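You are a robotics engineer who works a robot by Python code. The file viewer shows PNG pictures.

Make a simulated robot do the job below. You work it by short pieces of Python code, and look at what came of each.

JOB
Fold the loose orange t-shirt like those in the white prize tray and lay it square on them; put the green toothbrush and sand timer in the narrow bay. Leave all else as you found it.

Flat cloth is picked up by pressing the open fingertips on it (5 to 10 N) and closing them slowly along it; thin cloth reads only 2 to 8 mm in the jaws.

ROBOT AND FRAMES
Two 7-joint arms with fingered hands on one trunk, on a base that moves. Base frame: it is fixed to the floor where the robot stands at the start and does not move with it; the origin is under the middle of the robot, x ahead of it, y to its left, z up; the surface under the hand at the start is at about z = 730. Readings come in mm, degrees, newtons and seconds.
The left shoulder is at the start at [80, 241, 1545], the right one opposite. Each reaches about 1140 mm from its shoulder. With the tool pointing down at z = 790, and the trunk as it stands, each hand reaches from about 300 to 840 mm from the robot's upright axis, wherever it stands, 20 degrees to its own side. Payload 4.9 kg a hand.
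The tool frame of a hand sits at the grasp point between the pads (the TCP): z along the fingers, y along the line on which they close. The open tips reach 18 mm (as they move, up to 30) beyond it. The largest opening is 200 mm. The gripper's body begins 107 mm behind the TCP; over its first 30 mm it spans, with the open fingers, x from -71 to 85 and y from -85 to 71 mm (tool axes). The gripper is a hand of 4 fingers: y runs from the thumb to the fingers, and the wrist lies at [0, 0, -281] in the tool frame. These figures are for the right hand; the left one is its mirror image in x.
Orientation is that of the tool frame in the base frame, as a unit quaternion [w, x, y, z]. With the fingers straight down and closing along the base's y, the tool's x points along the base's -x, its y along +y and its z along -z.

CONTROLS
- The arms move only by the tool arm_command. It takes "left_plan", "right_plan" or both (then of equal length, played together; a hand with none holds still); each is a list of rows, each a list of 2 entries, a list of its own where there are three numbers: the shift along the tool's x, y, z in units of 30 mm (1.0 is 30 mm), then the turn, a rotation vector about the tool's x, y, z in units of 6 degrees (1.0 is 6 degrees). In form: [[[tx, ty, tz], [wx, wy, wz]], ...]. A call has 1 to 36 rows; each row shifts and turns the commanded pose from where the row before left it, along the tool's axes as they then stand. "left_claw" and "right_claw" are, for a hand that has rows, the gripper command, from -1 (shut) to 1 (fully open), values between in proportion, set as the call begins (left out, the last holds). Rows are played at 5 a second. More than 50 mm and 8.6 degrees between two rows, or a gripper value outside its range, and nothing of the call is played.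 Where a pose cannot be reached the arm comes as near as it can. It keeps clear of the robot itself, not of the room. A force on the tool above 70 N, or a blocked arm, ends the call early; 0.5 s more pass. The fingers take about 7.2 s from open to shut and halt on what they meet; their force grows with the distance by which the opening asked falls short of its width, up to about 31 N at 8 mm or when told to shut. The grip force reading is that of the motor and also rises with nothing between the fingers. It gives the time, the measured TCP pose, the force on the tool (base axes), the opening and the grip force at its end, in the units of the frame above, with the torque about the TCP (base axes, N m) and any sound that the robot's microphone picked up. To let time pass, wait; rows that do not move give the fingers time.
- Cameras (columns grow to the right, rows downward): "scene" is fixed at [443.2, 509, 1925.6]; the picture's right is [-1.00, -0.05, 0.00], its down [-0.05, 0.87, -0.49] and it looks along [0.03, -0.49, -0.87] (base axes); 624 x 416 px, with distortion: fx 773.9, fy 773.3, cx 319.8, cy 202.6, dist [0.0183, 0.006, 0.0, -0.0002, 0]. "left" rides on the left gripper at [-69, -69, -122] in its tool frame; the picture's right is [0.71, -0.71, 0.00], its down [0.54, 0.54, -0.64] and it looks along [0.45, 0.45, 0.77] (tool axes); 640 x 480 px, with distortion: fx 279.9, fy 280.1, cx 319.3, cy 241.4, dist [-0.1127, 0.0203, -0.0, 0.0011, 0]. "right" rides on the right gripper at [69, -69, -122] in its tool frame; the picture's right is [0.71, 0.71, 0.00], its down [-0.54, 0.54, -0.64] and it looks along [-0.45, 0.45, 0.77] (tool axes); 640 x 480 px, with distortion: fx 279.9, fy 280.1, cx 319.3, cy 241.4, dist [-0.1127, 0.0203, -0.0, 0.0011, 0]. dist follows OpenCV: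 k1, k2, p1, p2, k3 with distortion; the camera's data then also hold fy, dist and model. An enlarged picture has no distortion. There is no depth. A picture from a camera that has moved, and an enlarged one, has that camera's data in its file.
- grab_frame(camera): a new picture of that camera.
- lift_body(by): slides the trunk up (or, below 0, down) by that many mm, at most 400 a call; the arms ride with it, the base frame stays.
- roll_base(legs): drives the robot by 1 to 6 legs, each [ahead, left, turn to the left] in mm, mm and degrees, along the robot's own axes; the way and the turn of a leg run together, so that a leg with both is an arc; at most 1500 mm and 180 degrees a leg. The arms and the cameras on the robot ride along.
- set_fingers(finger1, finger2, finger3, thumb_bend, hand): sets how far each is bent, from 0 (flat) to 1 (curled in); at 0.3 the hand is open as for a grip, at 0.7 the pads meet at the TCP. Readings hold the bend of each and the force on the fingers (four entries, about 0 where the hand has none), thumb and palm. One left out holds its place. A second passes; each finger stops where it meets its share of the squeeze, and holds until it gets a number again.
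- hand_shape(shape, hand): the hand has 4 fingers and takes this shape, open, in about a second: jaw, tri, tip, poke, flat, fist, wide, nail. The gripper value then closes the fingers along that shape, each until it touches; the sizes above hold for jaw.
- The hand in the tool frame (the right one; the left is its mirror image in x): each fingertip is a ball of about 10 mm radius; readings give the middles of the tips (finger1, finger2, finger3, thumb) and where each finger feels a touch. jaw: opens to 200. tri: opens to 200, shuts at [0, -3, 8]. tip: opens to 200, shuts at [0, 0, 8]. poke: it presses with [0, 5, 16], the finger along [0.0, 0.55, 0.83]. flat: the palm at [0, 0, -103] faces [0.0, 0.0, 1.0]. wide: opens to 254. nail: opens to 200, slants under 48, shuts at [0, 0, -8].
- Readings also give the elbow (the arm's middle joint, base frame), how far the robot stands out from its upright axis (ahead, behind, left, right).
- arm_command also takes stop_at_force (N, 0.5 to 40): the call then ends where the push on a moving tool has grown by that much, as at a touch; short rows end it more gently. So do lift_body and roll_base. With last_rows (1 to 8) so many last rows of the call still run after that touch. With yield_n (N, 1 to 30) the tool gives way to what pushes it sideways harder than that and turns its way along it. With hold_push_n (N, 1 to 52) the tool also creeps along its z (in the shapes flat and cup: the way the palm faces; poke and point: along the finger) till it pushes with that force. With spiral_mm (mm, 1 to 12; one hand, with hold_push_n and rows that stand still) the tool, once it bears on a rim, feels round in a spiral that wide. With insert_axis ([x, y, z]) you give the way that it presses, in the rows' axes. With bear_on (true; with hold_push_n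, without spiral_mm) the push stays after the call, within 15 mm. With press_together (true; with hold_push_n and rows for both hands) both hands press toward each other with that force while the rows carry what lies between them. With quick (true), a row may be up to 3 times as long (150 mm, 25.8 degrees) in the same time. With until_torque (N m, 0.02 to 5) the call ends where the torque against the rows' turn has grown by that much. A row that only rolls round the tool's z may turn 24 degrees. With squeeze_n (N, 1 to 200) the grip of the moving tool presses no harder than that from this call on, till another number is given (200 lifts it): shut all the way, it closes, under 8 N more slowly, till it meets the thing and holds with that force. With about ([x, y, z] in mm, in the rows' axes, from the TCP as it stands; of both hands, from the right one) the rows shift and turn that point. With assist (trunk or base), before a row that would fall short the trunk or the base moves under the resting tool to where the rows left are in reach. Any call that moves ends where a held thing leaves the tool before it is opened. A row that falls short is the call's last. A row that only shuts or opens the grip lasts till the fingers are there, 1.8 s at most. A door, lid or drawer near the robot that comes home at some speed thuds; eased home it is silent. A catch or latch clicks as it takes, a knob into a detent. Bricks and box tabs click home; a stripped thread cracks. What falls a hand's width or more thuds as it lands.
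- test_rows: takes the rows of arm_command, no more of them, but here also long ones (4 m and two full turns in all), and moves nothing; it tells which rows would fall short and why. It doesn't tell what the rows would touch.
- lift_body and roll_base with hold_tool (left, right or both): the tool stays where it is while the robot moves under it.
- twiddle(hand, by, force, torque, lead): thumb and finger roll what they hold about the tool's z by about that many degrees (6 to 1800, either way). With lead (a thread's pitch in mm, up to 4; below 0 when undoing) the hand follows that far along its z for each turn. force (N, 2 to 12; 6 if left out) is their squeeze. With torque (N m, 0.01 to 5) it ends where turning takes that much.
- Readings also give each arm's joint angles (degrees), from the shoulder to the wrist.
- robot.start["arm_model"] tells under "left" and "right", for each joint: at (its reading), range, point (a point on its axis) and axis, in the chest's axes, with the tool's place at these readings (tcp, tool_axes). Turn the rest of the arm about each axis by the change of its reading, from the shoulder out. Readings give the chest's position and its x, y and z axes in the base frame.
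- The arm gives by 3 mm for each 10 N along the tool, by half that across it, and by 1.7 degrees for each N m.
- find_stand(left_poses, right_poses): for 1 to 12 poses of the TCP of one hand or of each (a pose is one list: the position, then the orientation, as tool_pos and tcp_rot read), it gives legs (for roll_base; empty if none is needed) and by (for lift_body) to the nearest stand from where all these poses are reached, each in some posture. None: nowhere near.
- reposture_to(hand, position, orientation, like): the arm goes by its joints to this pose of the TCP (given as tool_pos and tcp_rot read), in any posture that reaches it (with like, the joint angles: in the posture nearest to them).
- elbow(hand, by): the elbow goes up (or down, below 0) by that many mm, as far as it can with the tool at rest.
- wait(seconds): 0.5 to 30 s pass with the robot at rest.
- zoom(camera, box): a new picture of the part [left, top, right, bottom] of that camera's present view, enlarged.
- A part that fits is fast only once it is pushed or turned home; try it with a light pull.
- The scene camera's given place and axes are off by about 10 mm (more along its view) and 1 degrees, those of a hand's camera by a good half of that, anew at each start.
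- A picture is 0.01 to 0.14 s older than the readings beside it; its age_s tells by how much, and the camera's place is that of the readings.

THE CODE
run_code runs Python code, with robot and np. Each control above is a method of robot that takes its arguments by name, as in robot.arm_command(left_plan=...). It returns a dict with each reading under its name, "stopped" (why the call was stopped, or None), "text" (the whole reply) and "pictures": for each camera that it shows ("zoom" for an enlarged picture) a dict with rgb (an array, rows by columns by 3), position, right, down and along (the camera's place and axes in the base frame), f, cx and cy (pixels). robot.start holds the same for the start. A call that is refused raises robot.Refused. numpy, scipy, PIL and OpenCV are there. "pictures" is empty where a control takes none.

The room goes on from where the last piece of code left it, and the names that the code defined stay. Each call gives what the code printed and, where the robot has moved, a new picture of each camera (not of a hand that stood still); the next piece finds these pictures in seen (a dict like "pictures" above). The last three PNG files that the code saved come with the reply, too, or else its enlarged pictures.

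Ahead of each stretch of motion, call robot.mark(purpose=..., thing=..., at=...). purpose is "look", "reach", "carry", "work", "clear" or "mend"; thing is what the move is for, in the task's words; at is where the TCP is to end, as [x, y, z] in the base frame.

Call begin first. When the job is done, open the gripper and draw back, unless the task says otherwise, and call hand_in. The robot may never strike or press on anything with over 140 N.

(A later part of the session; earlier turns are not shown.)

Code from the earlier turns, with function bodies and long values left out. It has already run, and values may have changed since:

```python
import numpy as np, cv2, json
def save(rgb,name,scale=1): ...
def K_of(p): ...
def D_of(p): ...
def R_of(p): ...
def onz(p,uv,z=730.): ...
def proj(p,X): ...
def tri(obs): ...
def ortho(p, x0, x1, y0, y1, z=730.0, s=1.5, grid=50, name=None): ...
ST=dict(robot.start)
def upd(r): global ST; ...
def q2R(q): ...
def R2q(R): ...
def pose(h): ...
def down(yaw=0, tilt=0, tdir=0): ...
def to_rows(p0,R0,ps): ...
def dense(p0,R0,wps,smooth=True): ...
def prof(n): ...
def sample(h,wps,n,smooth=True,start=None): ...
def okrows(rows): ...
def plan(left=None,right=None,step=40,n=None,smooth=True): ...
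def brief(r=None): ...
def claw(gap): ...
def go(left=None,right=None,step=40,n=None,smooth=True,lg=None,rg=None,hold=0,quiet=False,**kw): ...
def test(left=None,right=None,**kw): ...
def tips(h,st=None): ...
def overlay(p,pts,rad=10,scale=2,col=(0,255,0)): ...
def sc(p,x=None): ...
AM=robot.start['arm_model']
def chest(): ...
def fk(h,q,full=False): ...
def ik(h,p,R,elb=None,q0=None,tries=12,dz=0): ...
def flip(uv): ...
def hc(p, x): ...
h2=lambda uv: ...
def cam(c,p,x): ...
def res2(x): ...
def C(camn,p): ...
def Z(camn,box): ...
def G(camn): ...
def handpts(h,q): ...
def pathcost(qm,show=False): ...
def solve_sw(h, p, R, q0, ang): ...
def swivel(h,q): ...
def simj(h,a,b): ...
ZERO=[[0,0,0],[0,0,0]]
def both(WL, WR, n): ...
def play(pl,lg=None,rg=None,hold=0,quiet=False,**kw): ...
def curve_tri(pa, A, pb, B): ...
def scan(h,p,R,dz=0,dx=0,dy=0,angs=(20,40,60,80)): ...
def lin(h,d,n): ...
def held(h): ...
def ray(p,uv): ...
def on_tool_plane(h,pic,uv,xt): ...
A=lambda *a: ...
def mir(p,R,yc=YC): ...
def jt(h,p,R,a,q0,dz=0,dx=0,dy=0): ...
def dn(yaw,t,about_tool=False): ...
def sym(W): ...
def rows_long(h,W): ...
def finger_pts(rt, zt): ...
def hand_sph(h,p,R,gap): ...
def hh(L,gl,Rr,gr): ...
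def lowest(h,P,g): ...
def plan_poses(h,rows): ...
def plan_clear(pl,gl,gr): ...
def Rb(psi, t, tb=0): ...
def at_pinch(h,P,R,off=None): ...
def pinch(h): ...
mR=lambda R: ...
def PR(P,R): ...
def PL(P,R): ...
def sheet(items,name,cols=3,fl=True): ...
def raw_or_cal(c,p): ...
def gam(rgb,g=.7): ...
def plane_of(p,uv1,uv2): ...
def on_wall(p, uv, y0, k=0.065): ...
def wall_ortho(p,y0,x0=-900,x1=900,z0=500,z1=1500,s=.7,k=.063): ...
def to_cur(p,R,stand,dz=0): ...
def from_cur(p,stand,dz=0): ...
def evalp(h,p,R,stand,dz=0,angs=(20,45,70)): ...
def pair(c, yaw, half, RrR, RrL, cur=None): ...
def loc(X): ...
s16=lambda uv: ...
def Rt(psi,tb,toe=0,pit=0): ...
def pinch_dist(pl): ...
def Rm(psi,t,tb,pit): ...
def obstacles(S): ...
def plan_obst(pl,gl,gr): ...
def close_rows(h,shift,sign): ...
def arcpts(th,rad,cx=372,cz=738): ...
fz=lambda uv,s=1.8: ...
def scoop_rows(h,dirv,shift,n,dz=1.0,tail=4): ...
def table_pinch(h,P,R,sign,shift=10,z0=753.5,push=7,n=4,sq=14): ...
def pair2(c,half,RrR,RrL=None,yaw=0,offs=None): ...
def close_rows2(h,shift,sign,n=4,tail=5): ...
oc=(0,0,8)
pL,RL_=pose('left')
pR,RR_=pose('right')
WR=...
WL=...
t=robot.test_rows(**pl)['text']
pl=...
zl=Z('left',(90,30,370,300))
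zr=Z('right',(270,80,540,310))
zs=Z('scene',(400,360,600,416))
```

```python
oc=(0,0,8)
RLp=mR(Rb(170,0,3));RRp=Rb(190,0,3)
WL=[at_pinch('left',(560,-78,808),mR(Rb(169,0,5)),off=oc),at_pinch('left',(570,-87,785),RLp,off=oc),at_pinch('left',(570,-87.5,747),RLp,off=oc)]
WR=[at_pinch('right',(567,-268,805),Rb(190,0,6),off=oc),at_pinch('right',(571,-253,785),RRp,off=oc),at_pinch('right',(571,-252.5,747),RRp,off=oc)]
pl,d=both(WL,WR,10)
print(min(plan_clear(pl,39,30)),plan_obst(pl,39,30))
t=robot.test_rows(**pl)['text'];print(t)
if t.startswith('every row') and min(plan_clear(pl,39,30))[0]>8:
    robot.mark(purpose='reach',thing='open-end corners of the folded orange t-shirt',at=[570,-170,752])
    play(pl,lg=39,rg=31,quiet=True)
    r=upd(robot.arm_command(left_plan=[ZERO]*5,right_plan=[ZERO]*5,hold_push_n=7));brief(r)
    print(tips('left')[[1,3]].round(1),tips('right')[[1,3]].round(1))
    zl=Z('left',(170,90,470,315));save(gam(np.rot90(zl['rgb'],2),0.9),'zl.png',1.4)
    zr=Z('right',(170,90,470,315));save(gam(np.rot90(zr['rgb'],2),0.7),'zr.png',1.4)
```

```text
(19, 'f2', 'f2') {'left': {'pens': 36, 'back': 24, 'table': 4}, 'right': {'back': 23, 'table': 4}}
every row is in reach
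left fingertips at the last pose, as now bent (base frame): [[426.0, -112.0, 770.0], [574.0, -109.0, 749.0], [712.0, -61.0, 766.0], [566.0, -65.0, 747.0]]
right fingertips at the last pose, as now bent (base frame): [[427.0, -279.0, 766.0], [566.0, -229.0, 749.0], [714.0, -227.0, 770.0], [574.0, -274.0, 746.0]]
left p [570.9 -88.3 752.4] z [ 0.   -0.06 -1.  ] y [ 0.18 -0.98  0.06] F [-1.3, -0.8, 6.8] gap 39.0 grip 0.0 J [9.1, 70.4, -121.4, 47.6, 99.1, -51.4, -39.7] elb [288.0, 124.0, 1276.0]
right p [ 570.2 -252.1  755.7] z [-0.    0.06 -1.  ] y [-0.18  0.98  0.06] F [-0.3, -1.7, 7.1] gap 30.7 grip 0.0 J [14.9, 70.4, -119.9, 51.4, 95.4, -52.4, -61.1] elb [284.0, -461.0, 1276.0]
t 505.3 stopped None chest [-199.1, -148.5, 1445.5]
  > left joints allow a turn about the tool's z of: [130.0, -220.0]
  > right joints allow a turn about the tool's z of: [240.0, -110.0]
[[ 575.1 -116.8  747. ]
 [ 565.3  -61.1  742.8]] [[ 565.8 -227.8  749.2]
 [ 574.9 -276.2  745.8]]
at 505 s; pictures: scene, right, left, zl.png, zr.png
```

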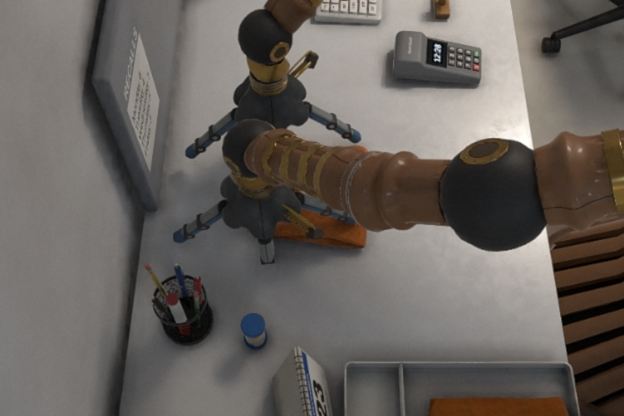

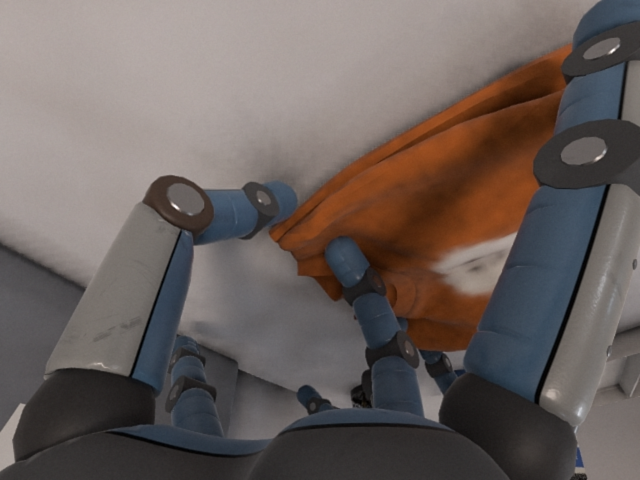

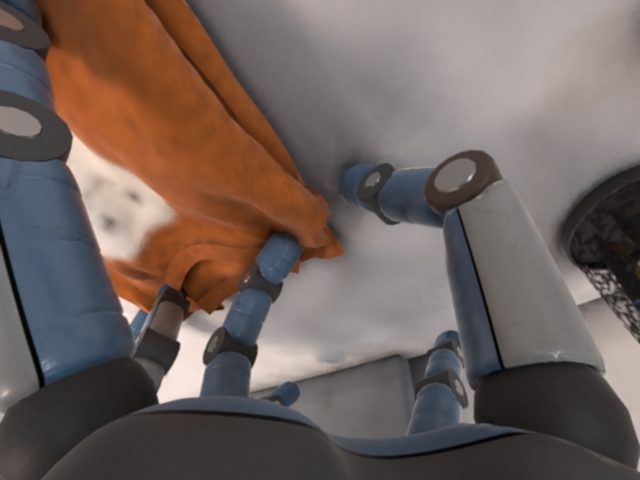

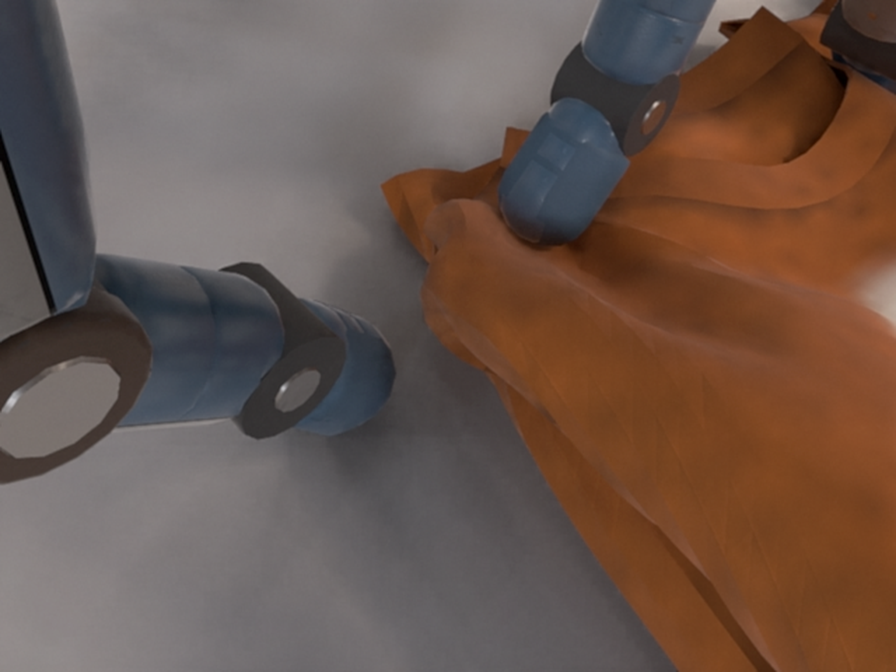

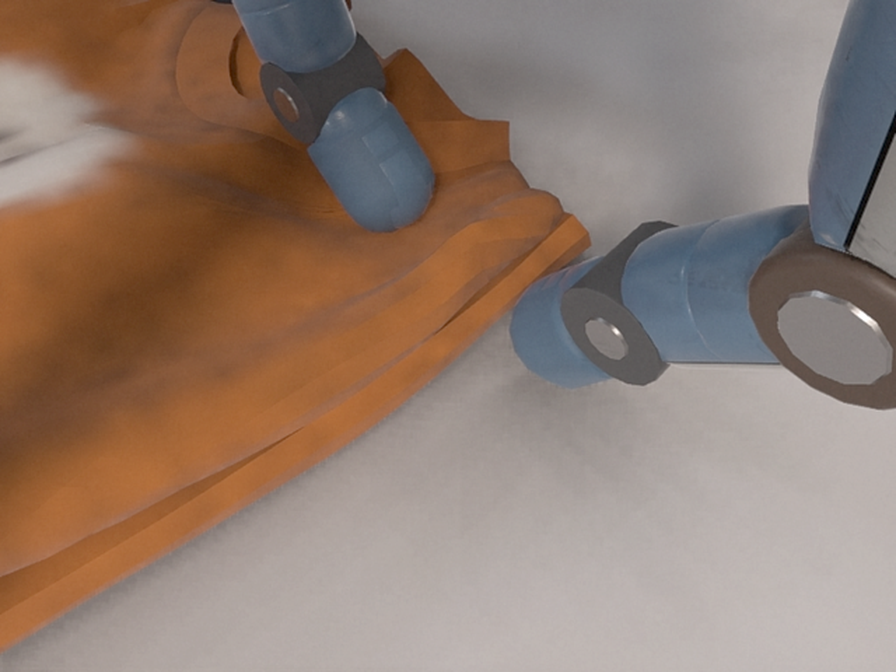

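```python
tl=tips('left')[1];tr=tips('right')[1]
ol=np.array(ST['left_fingertips'][1]);or_=np.array(ST['right_fingertips'][1])
L=at_pinch('left',tl+A(0,0,-1.5),mR(Rb(170,0,6)),off=ol);R=at_pinch('right',tr+A(0,0,-1.5),Rb(190,0,8.5),off=or_)
pl=plan(left=[L],right=[R],n=2)
r=upd(robot.arm_command(left_plan=pl['left_plan']+[ZERO]*3,right_plan=pl['right_plan']+[ZERO]*3,hold_push_n=9))
print(ST['left_ft_force'],ST['right_ft_force'],tips('left')[[1,3]].round(1).tolist(),tips('right')[[1,3]].round(1).tolist())
if tips('left')[3][2]<742.6 and tips('right')[3][2]<743:
    r=upd(robot.arm_command(left_plan=close_rows2('left',12,+1,n=6,tail=5),right_plan=close_rows2('right',8,+1,n=5,tail=6),left_claw=-1,right_claw=-1,hold_push_n=8,squeeze_n=16));brief(r)
    print(held('left'),held('right'),pinch('left').round(1),pinch('right').round(1))
zl=Z('left',(170,90,470,315));save(gam(np.rot90(zl['rgb'],2),0.9),'zl.png',1.4)
zr=Z('right',(170,90,470,315));save(gam(np.rot90(zr['rgb'],2),0.7),'zr.png',1.4)
```

```text
[-0.5, 1.4, 8.5] [-2.1, -1.6, 8.9] [[576.0, -116.6, 746.6], [565.2, -60.3, 741.2]] [[566.1, -228.1, 748.5], [574.9, -276.0, 741.2]]
left p [ 573.7 -100.1  749.3] z [ 0.  -0.1 -1. ] y [ 0.17 -0.98  0.1 ] F [0.6, 0.2, 7.1] gap 10.9 grip 16.0 J [8.7, 69.1, -119.1, 45.5, 99.7, -51.1, -42.3] elb [285.0, 119.0, 1267.0]
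right p [ 569.5 -244.6  751.3] z [ 0.    0.14 -0.99] y [-0.17  0.98  0.14] F [-0.9, -1.0, 8.2] gap 7.7 grip 16.3 J [17.0, 68.6, -117.3, 51.5, 96.4, -50.5, -64.4] elb [277.0, -473.0, 1265.0]
t 509.7 stopped None chest [-199.3, -148.7, 1445.5]
  > left joints allow a turn about the tool's z of: [120.0, -220.0]
  > right joints allow a turn about the tool's z of: [240.0, -100.0]
(20.4, [-0.0, 19.0, 4.0], [-0.0, -1.0, 5.0], 16.0) (20.7, [1.0, 18.0, 4.0], [0.0, -3.0, 8.0], 16.3) [ 574.9 -109.7  745.6] [ 567.4 -236.7  746.3]
at 510 s; pictures: scene, right, left, zl.png, zr.png
```

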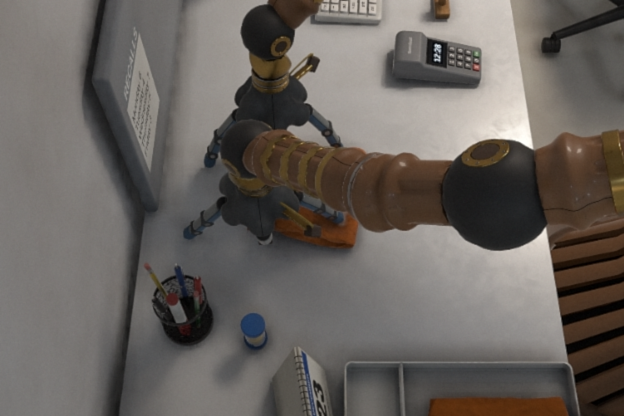

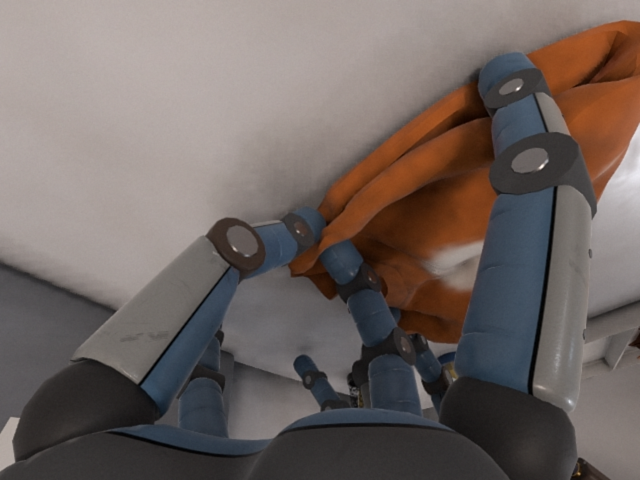

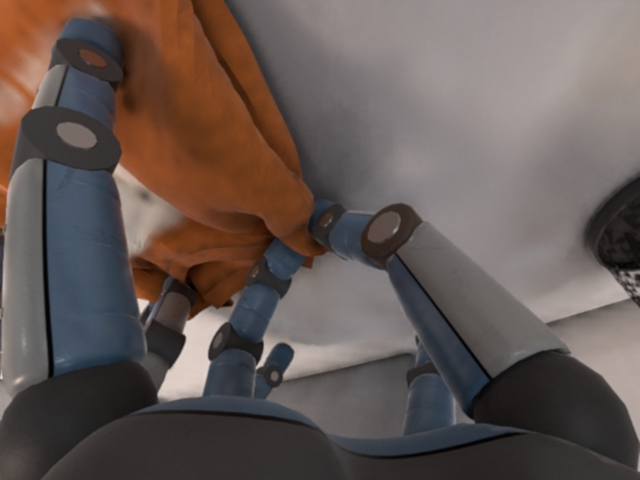

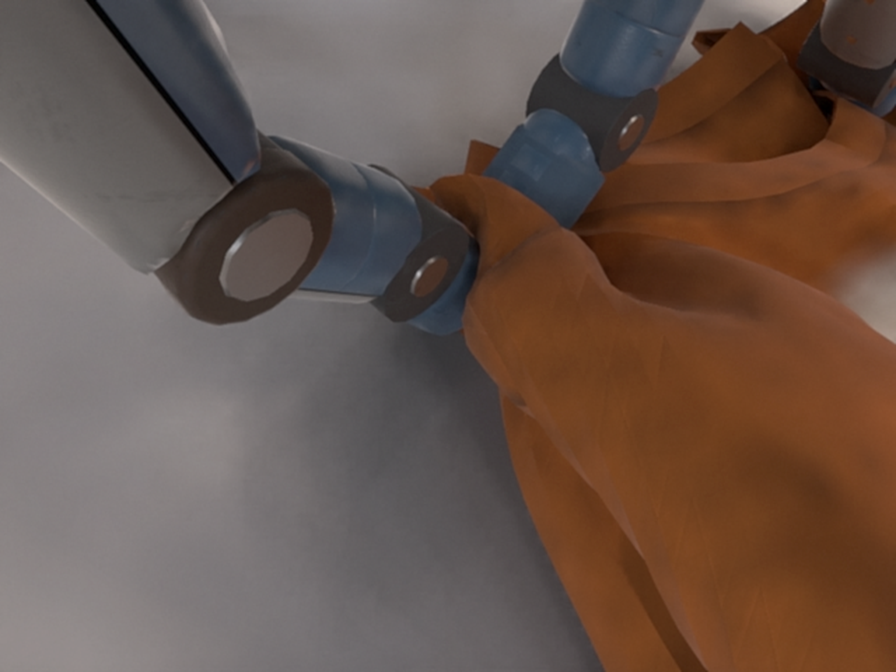

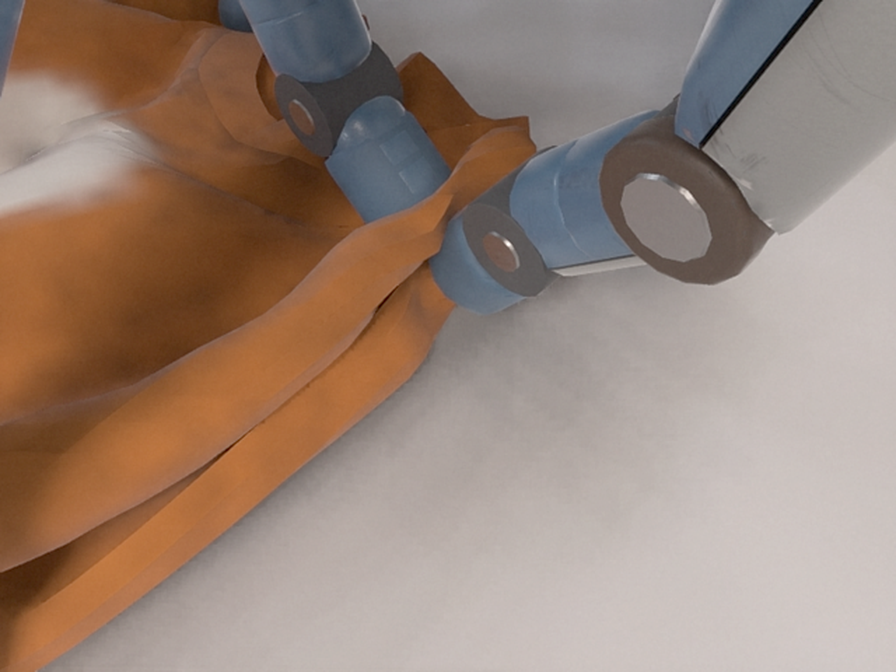

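```python
robot.mark(purpose='carry',thing='folded orange t-shirt',at=[272,270,795])
W=[pair2((570,-173,762),64.5,Rb(188,0,10),Rb(171,0,9),yaw=-2),pair2((562,-173,800),66,Rb(184,0,15),Rb(173,0,14),yaw=-1)]
pl,d=both([w[0] for w in W],[w[1] for w in W],5)
print(min(plan_clear(pl,8,8)),plan_obst(pl,8,8),pinch_dist(pl))
play(pl);print(held('left'),held('right'),pinch('left').round(),pinch('right').round())
rr=G('right');l=G('left')
save(gam(np.rot90(rr['rgb'],2),0.65),'r.png',1.6);save(gam(np.rot90(l['rgb'],2),0.8),'l.png',1.6)
```

```text
(24, 'f2', 'f2') {'left': {'back': 42, 'table': 3}, 'right': {'back': 45, 'table': 4}} [128, 129, 130, 131, 132]
left p [561.  -95.7 800.6] z [-0.   -0.24 -0.97] y [ 0.11 -0.97  0.24] F [0.5, 1.3, -1.3] gap 9.9 grip 15.1 J [19.1, 73.2, -117.6, 60.8, 100.0, -48.5, -45.0] elb [285.0, 197.0, 1297.0]
right p [ 561.  -247.7  801.8] z [ 0.01  0.26 -0.97] y [-0.06  0.97  0.26] F [-0.4, -2.0, 0.5] gap 7.4 grip 16.4 J [25.4, 72.4, -116.1, 63.8, 97.4, -48.9, -57.0] elb [270.0, -536.0, 1292.0]
t 512.1 stopped None chest [-198.0, -148.7, 1444.6]
  > left joints allow a turn about the tool's z of: [120.0, -230.0]
  > right joints allow a turn about the tool's z of: [240.0, -110.0]
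(19.3, [1.0, 18.0, 5.0], [-0.0, -1.0, 5.0], 15.1) (20.7, [1.0, 18.0, 4.0], [0.0, -3.0, 8.0], 16.4) [ 562. -105.  797.] [ 560. -239.  798.]
at 512 s; pictures: scene, right, left, r.png, l.png
```

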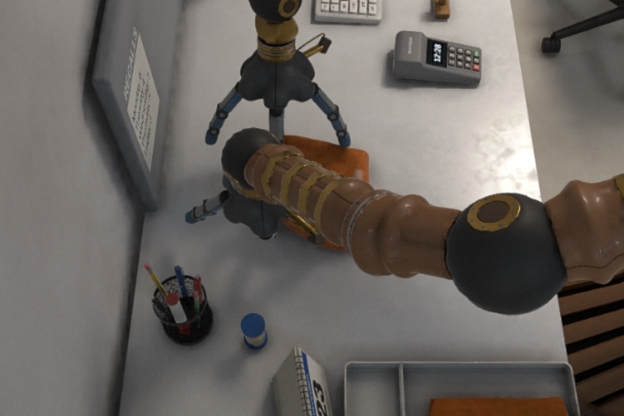

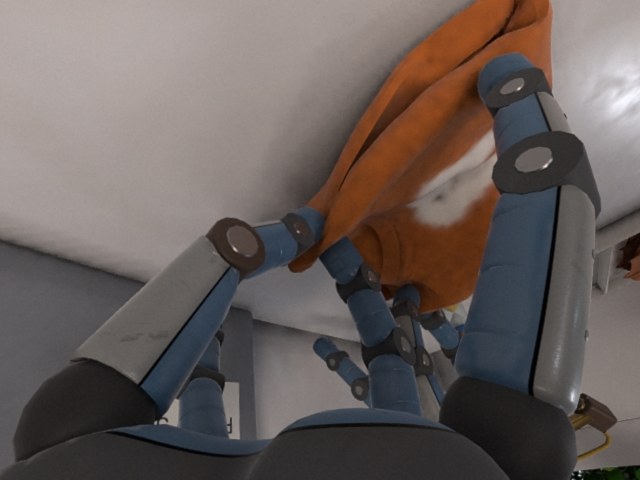

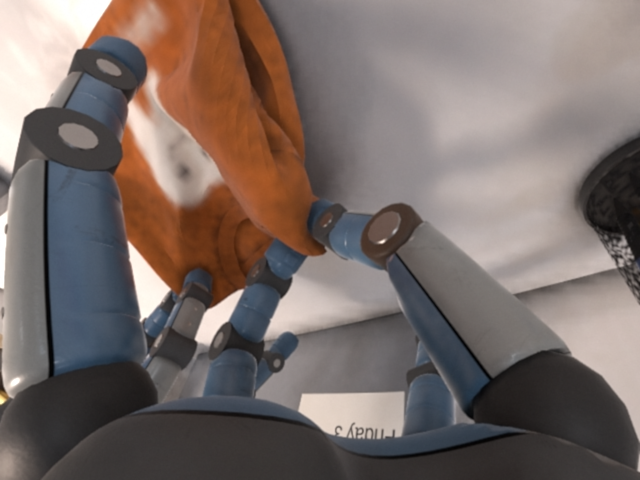

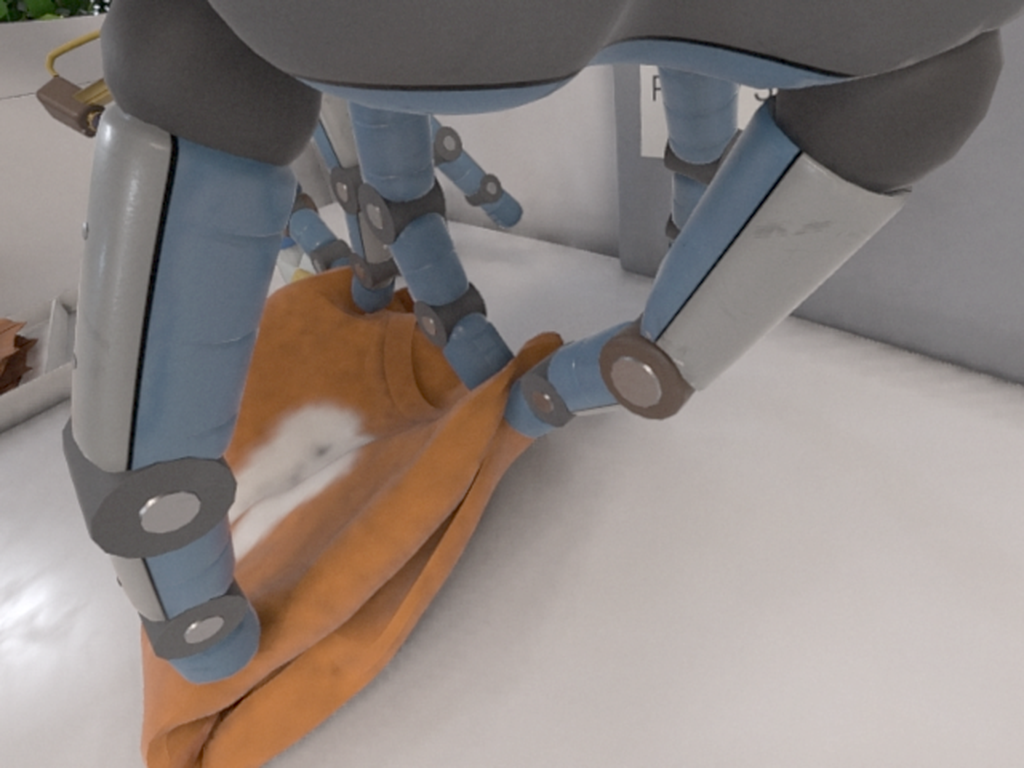

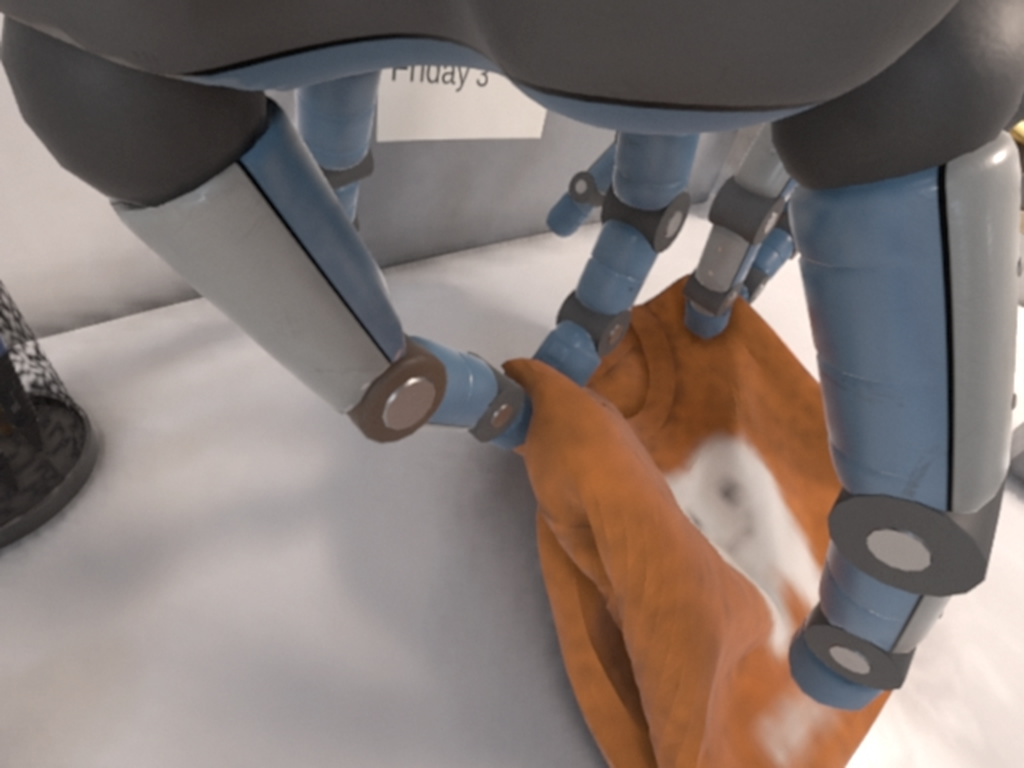

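```python
W=[pair2((530,-172,852),66,Rb(180,0,20),Rb(176,0,18)),pair2((480,-171,893),66,Rb(180,0,22),Rb(178,0,18)),pair2((435,-170,915),66,Rb(180,0,22),Rb(178,0,18))]
pl,d=both([w[0] for w in W],[w[1] for w in W],9)
print(min(plan_clear(pl,8,8)),plan_obst(pl,8,8),pinch_dist(pl))
play(pl);print(held('left'),held('right'),pinch('left').round(),pinch('right').round())
rr=G('right');l=G('left')
save(gam(np.rot90(rr['rgb'],2),0.65),'r.png',1.6);save(gam(np.rot90(l['rgb'],2),0.8),'l.png',1.6)
zs=Z('scene',(250,90,450,290));save(gam(zs['rgb'],0.65),'zs.png',1.5)
```

```text
(40, 'f2', 'f2') {'left': {'back': 57, 'table': 56}, 'right': {'back': 56, 'table': 57}} [133, 133, 132, 132, 132, 132, 132, 132, 132]
left p [435.3 -93.8 916.6] z [-0.   -0.31 -0.95] y [ 0.03 -0.95  0.31] F [0.8, -0.7, 0.2] gap 9.9 grip 15.5 J [33.2, 87.3, -121.4, 99.3, 90.1, -43.1, -24.8] elb [265.0, 308.0, 1402.0]
right p [ 436.7 -244.3  918.5] z [-0.    0.37 -0.93] y [0.01 0.93 0.37] F [-0.4, -1.0, 0.2] gap 7.4 grip 15.8 J [41.6, 83.7, -118.5, 100.0, 91.4, -44.4, -34.9] elb [229.0, -655.0, 1376.0]
t 514.8 stopped None chest [-198.7, -148.7, 1444.2]
  > left joints allow a turn about the tool's z of: [140.0, -200.0]
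  > right joints allow a turn about the tool's z of: [210.0, -130.0]
(20.5, [1.0, 18.0, 5.0], [-1.0, -2.0, 6.0], 15.5) (20.7, [1.0, 18.0, 4.0], [0.0, -3.0, 8.0], 15.8) [ 436. -103.  914.] [ 436. -235.  916.]
at 516 s; pictures: scene, right, left, r.png, l.png, zs.png
```

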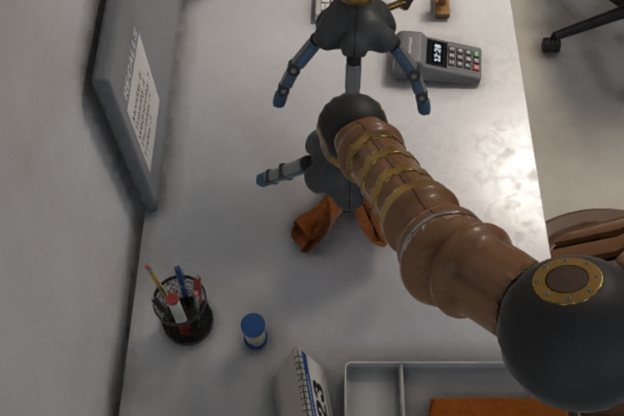

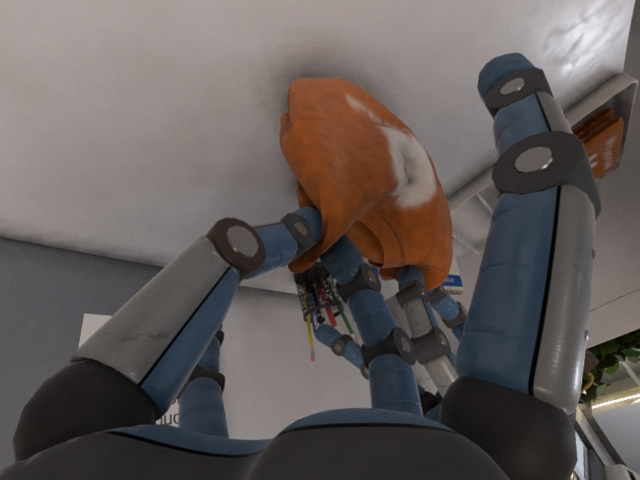

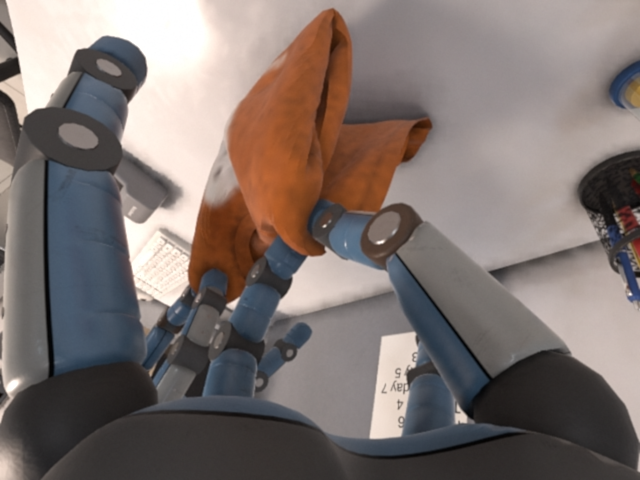

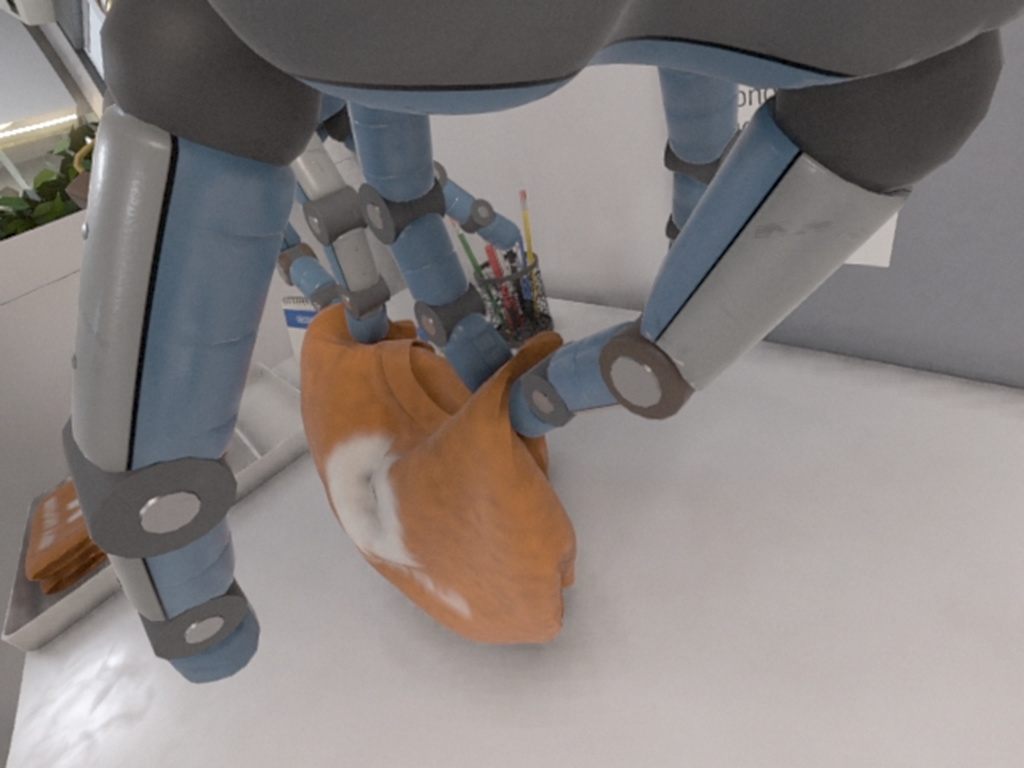

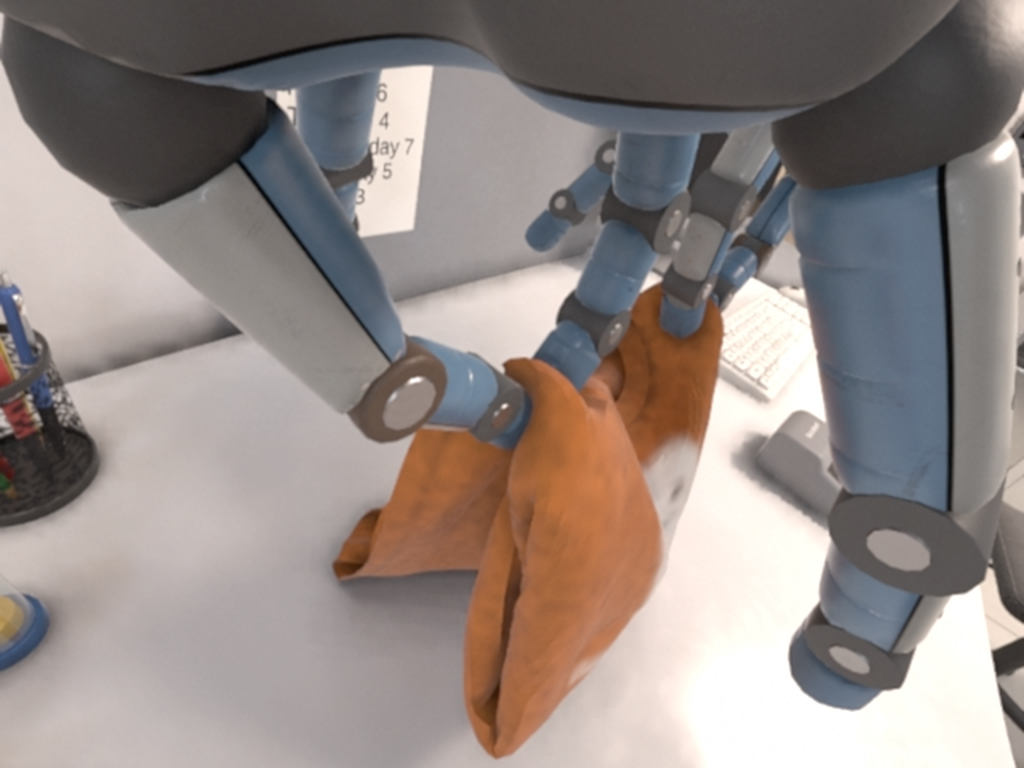

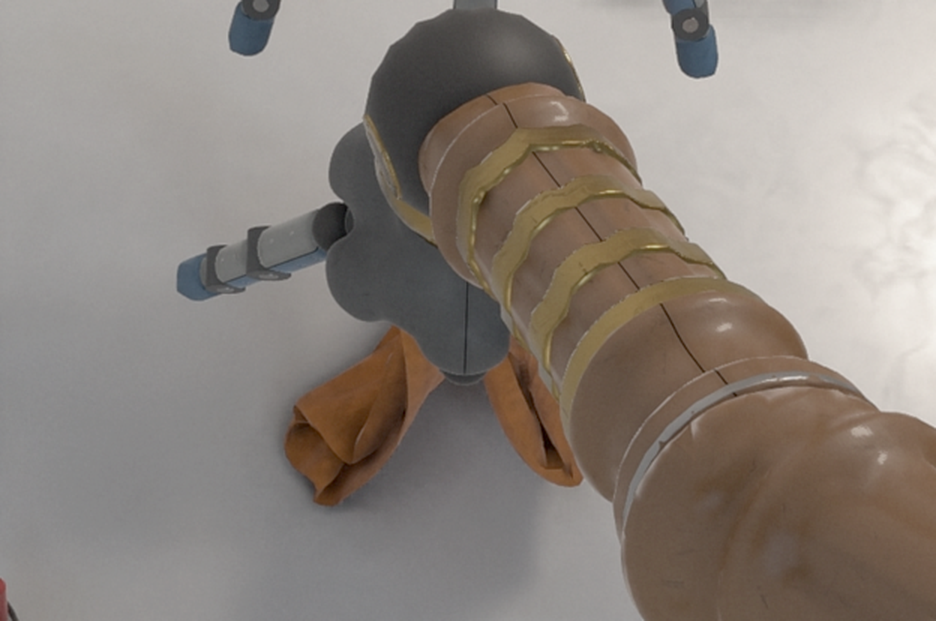

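```python
X,e=tri([(l,[fz((336,574),1.6)]),(zs,[(328/1.5,503/1.5)])]);print('tip',X.round(),np.round(e,1))
X,e=tri([(l,[fz((378,511),1.6)]),(zs,[(295/1.5,407/1.5)])]);print('tip2',X.round(),np.round(e,1))
X,e=tri([(l,[fz((500,755),1.6)]),(zs,[(575/1.5,485/1.5)])]);print('fold corner',X.round(),np.round(e,1))
zl=Z('left',(260,0,480,240));save(gam(np.rot90(zl['rgb'],2),0.75),'zl.png',1.6)
zr=Z('right',(250,60,410,280));save(gam(np.rot90(zr['rgb'],2),0.6),'zr.png',1.6)
zs2=Z('scene',(280,185,395,260));save(gam(zs2['rgb'],0.55),'zs.png',1.6)
```

```text
tip [504. -59. 736.] [0.2 0.2]
tip2 [ 524. -106.  749.] [4.6 4.6]
fold corner [369. -66. 760.] [1.5 1.5]
at 516 s; pictures: zl.png, zr.png, zs.png
```

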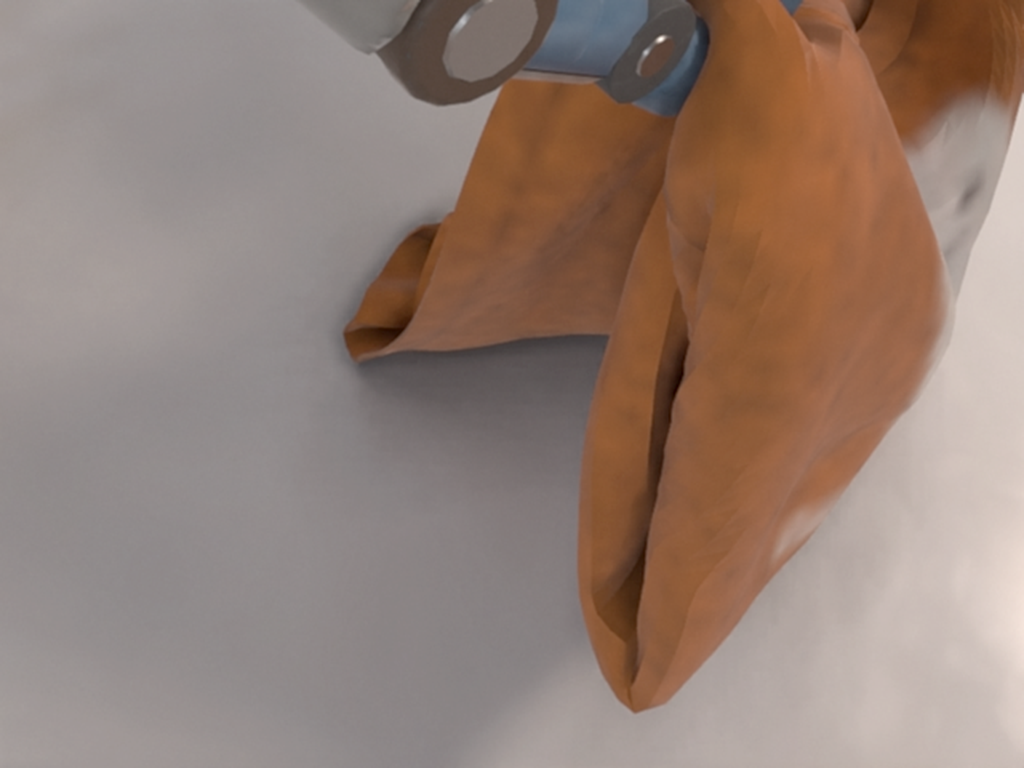

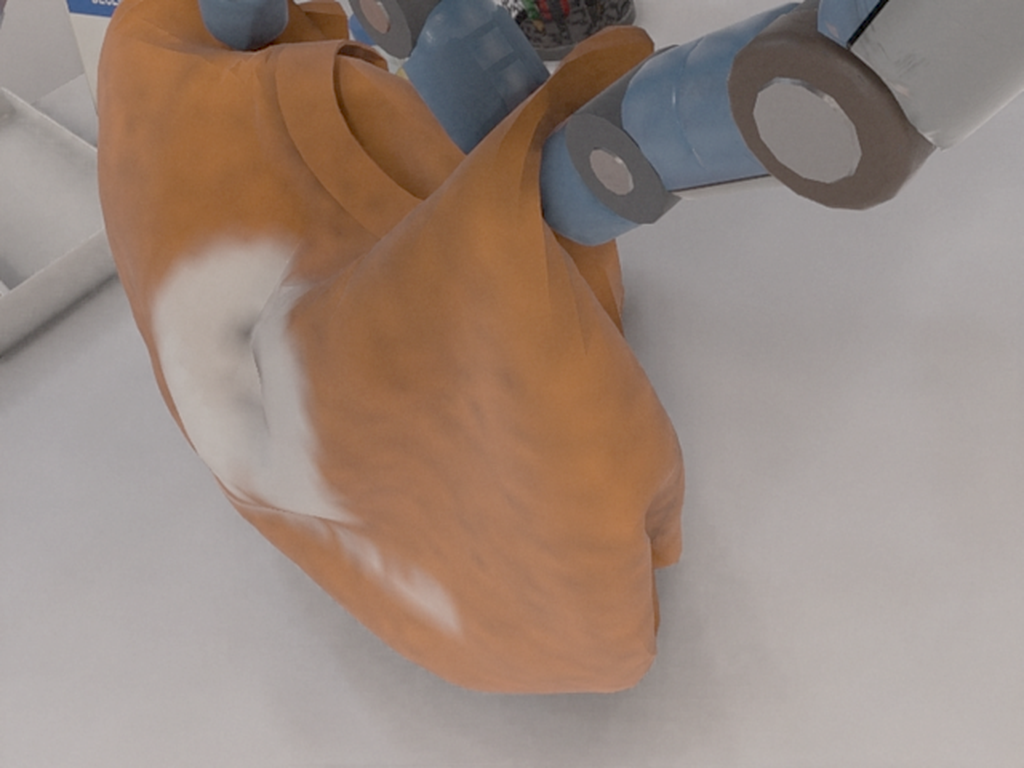

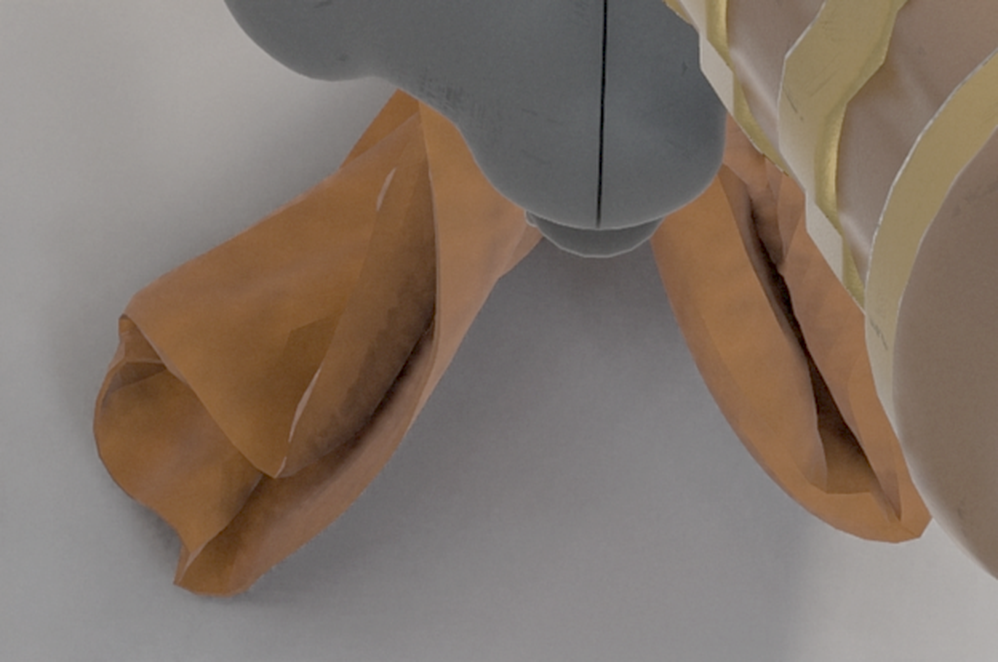

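```python
SS=[((445,-170,932),183,40),((455,-170,942),205,58),((465,-170,942),240,67),((468,-170,928),270,68),((440,-170,900),288,66),((385,-170,882),305,61),((330,-170,840),325,51),((297,-170,795),340,40),((285,-170,767),345,30)]
SW=[pair2(c,66,Rt(ps_,tb)) for c,ps_,tb in SS]
pl,d=both([w[0] for w in SW],[w[1] for w in SW],33)
print(len(pl['left_plan']),[c[0] for c in plan_clear(pl,8,8)],plan_obst(pl,8,8))
print(robot.test_rows(**{k:v[:36] for k,v in pl.items()})['text'])
lo,hi=np.array(AM['left']['range']).T
def jtrack(h,poses,sw):
    q=np.array(ST[h+'_joint angles']);o=[]
    for P in poses:
        q,e=solve_sw(h,P[0],P[1],q,sw);o.append((q.round().astype(int).tolist(),round(float(e),1),fk(h,q,True)[2][3].round().astype(int).tolist()))
    return o
print(swivel('left',np.array(ST['left_joint angles'])))
for sw in (70,90):
    print(sw)
    for o in jtrack('left',[w[0] for w in SW],sw): print('  ',o)
```

```text
33 [54, 65, 79, 94, 99, 98, 87, 77, 69, 60, 53, 47, 43, 40, 36, 32, 29, 28, 27, 24, 23, 21, 18, 18, 17, 17, 20, 24, 30, 38, 44, 47, 48] {'left': {'caltop': 72, 'pens': 73, 'table': 18}, 'right': {'table': 18}}
left hand would fall short: row 19, 20, 21, 22, 23, 24, 25, 26, 27, 28, 29, 30, 31, 32, 33 (row 19: joint 7 at its end (1 is at the shoulder); short by 2.0 mm and 3.0 degrees; another posture of the arm reaches the last pose; with assist the robot looks for a place from which the rows are in reach)
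right hand would fall short: row 19, 20, 21, 22, 23, 24, 25, 26, 27, 28, 29, 30, 31, 32, 33 (row 19: joint 7 at its end (1 is at the shoulder); short by 3.0 mm and 5.0 degrees; another posture of the arm reaches the last pose; with assist the robot looks for a place from which the rows are in reach)
left fingertips at the last pose, as now bent (base frame): [[398.0, -86.0, 755.0], [282.0, -96.0, 763.0], [162.0, -137.0, 793.0], [287.0, -113.0, 772.0]]
right fingertips at the last pose, as now bent (base frame): [[397.0, -256.0, 756.0], [282.0, -245.0, 763.0], [173.0, -204.0, 785.0], [286.0, -227.0, 771.0]]
110.4830390516088
70
   ([52, 57, -98, 95, 88, -59, -56], 0.0, [138, 360, 1197])
   ([54, 54, -99, 86, 111, -54, -102], 0.0, [118, 361, 1178])
   ([53, 53, -98, 78, 125, -55, -150], 0.0, [120, 347, 1168])
   ([51, 52, -97, 76, 127, -56, -183], 0.0, [124, 339, 1163])
   ([55, 50, -101, 79, 123, -53, -200], 0.0, [104, 346, 1153])
   ([62, 50, -108, 90, 112, -49, -208], 0.0, [66, 371, 1148])
   ([67, 50, -115, 99, 93, -47, -213], 0.0, [40, 382, 1143])
   ([66, 50, -119, 103, 74, -48, -211], 0.0, [43, 377, 1140])
   ([61, 50, -120, 104, 61, -52, -203], 0.0, [65, 362, 1139])
90
   ([48, 71, -110, 95, 102, -44, -58], 0.0, [184, 377, 1285])
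   ([50, 67, -112, 86, 132, -42, -112], 0.0, [163, 381, 1255])
   ([49, 64, -112, 78, 148, -46, -162], 0.0, [163, 367, 1236])
   ([48, 63, -112, 76, 150, -47, -195], 0.0, [166, 358, 1229])
   ([50, 62, -114, 79, 146, -44, -212], 0.0, [151, 366, 1219])
   ([56, 63, -119, 90, 134, -37, -219], 0.0, [123, 393, 1221])
   ([58, 63, -124, 99, 109, -31, -217], 0.0, [108, 403, 1219])
   ([56, 62, -127, 103, 82, -32, -206], 0.0, [118, 392, 1214])
   ([51, 62, -128, 104, 65, -38, -193], 0.0, [144, 369, 1214])
at 516 s; pictures: scene
```

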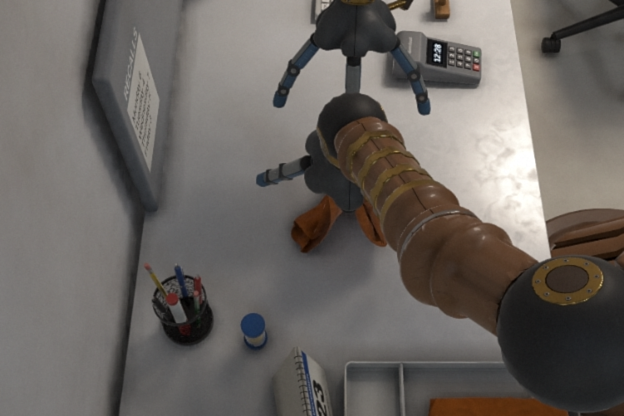

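```python
def evalq(h,p,R,stand,dz,sw,q0):
    lo,hi=np.array(AM[h]['range']).T
    pc,Rc=to_cur(p,R,stand,dz)
    q,e=solve_sw(h,pc,Rc,np.array(q0,float),sw)
    m=np.minimum(q-lo,hi-q);el=from_cur(fk(h,q,True)[2][3],stand,dz)
    return sw,q.round().astype(int).tolist(),int(m.min()) if e<2 else -99,el.round().astype(int).tolist()
q0=[40,60,-110,100,70,-55,110]
for stand,dz in (((-207,-148,27),260),((-260,-100,20),200),((-300,-60,10),200)):
    print(stand,dz)
    for c in ((110,258,960),(272,270,795)):
        for psiL,tbL,psiR,tbR in ((20,14,20,28),):
            L,R=pair2(c,67,Rt(psiR,tbR),Rt(psiL,tbL),yaw=4)
            ob=obstacles(np.concatenate([hand_sph('left',*L,8)[0],hand_sph('right',*R,8)[0]]))
            print(' ',c,hh(L,8,R,8),hh(L,26,R,26),{k:v for k,v in ob.items() if v<60})
            for sw in (60,90): print('    L',evalq('left',*L,stand,dz,sw,q0),' R',evalq('right',*R,stand,dz,sw,q0))
```

```text
(-207, -148, 27) 260
  (110, 258, 960) (8, 'cam', 'cam') (8, 'cam', 'cam') {'wall': 47}
    L (60, [83, 41, -114, 95, 52, -77, 74], 24, [-300, 381, 1356])  R (60, [31, 40, -119, 95, 24, -50, 184], -12, [250, -309, 1349])
    L (90, [69, 59, -127, 95, 66, -57, 86], 20, [-244, 477, 1455])  R (90, [15, 58, -130, 95, 22, -41, 214], -41, [324, -219, 1443])
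  (272, 270, 795) (8, 'cam', 'cam') (8, 'cam', 'cam') {'tray': 15, 'stack': 1, 'cal': 43, 'calmid': 55, 'wall': 45, 'table': 42}
    L (60, [21, 38, -73, 25, 67, -54, 48], 23, [-21, 287, 1359])  R (60, [11, 32, -91, 45, 58, -27, 131], 40, [193, -225, 1325])
    L (90, [21, 44, -103, 25, 95, -48, 49], 23, [-8, 303, 1377])  R (90, [7, 43, -116, 45, 73, -16, 145], 26, [237, -195, 1364])
(-260, -100, 20) 200
  (110, 258, 960) (8, 'cam', 'cam') (8, 'cam', 'cam') {'wall': 47}
    L (60, [85, 44, -114, 105, 53, -81, 85], 21, [-305, 451, 1310])  R (60, [34, 43, -116, 103, 33, -55, 172], 0, [190, -337, 1304])
    L (90, [71, 64, -126, 105, 66, -60, 98], 21, [-238, 545, 1425])  R (90, [19, 62, -127, 103, 32, -42, 199], -27, [283, -265, 1413])
  (272, 270, 795) (8, 'cam', 'cam') (8, 'cam', 'cam') {'tray': 15, 'stack': 1, 'cal': 43, 'calmid': 55, 'wall': 45, 'table': 42}
    L (60, [41, 38, -87, 51, 60, -62, 68], 49, [-91, 376, 1294])  R (60, [18, 36, -93, 56, 58, -36, 128], 44, [156, -248, 1279])
    L (90, [38, 50, -112, 51, 84, -49, 73], 34, [-53, 416, 1347])  R (90, [12, 49, -116, 56, 74, -22, 140], 30, [215, -222, 1334])
(-300, -60, 10) 200
  (110, 258, 960) (8, 'cam', 'cam') (8, 'cam', 'cam') {'wall': 47}
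    L (60, [95, 44, -118, 108, 51, -80, 90], 12, [-298, 488, 1310])  R (60, [29, 43, -111, 98, 41, -54, 158], 13, [111, -343, 1306])
    L (90, [79, 64, -128, 108, 63, -59, 105], 19, [-219, 580, 1424])  R (90, [16, 62, -124, 98, 42, -38, 182], -10, [208, -292, 1414])
  (272, 270, 795) (8, 'cam', 'cam') (8, 'cam', 'cam') {'tray': 15, 'stack': 1, 'cal': 43, 'calmid': 55, 'wall': 45, 'table': 42}
    L (60, [52, 37, -91, 56, 59, -61, 73], 53, [-95, 410, 1289])  R (60, [1, 38, -82, 42, 71, -37, 109], 40, [91, -203, 1294])
    L (90, [48, 51, -115, 56, 81, -48, 79], 32, [-49, 453, 1346])  R (90, [0, 48, -109, 42, 97, -26, 111], 37, [134, -189, 1335])
at 516 s; pictures: none, as the robot has not moved
```

```python
SS=[((470,-170,925),180,22,0),((497,-170,915),180,22,0),((497,-170,888),182,24,-4),((440,-170,880),186,26,-12),((380,-170,857),190,26,-15),((325,-170,818),190,24,-15),((290,-170,785),188,22,-13)]
SW=[pair2(c,66,Rt(ps_,tb,0,pit)) for c,ps_,tb,pit in SS]
pl,d=both([w[0] for w in SW],[w[1] for w in SW],18)
print(len(pl['left_plan']),min(plan_clear(pl,8,8)),plan_obst(pl,8,8))
t=robot.test_rows(**pl)['text'];print(t)
for o in jtrack('left',[w[0] for w in SW],100): print('  ',o)
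```

```text
18 (50, 'f2', 'f2') {'left': {'table': 12}, 'right': {'term': 73, 'table': 13}}
every row is in reach
left fingertips at the last pose, as now bent (base frame): [[182.0, -83.0, 750.0], [287.0, -113.0, 789.0], [413.0, -111.0, 823.0], [292.0, -95.0, 782.0]]
right fingertips at the last pose, as now bent (base frame): [[181.0, -258.0, 751.0], [287.0, -228.0, 789.0], [403.0, -227.0, 813.0], [293.0, -245.0, 781.0]]
   ([36, 80, -113, 93, 92, -49, -37], 0.0, [250, 322, 1352])
   ([34, 79, -113, 87, 95, -49, -41], 0.0, [258, 305, 1345])
   ([35, 77, -115, 88, 90, -44, -43], 0.0, [248, 313, 1327])
   ([42, 77, -120, 102, 67, -36, -30], 0.0, [217, 355, 1319])
   ([45, 75, -126, 110, 48, -36, -19], 0.0, [197, 372, 1303])
   ([46, 72, -132, 113, 35, -38, -8], 0.0, [188, 370, 1279])
   ([44, 70, -135, 113, 31, -40, -1], 0.0, [187, 359, 1262])
at 516 s; pictures: scene
```

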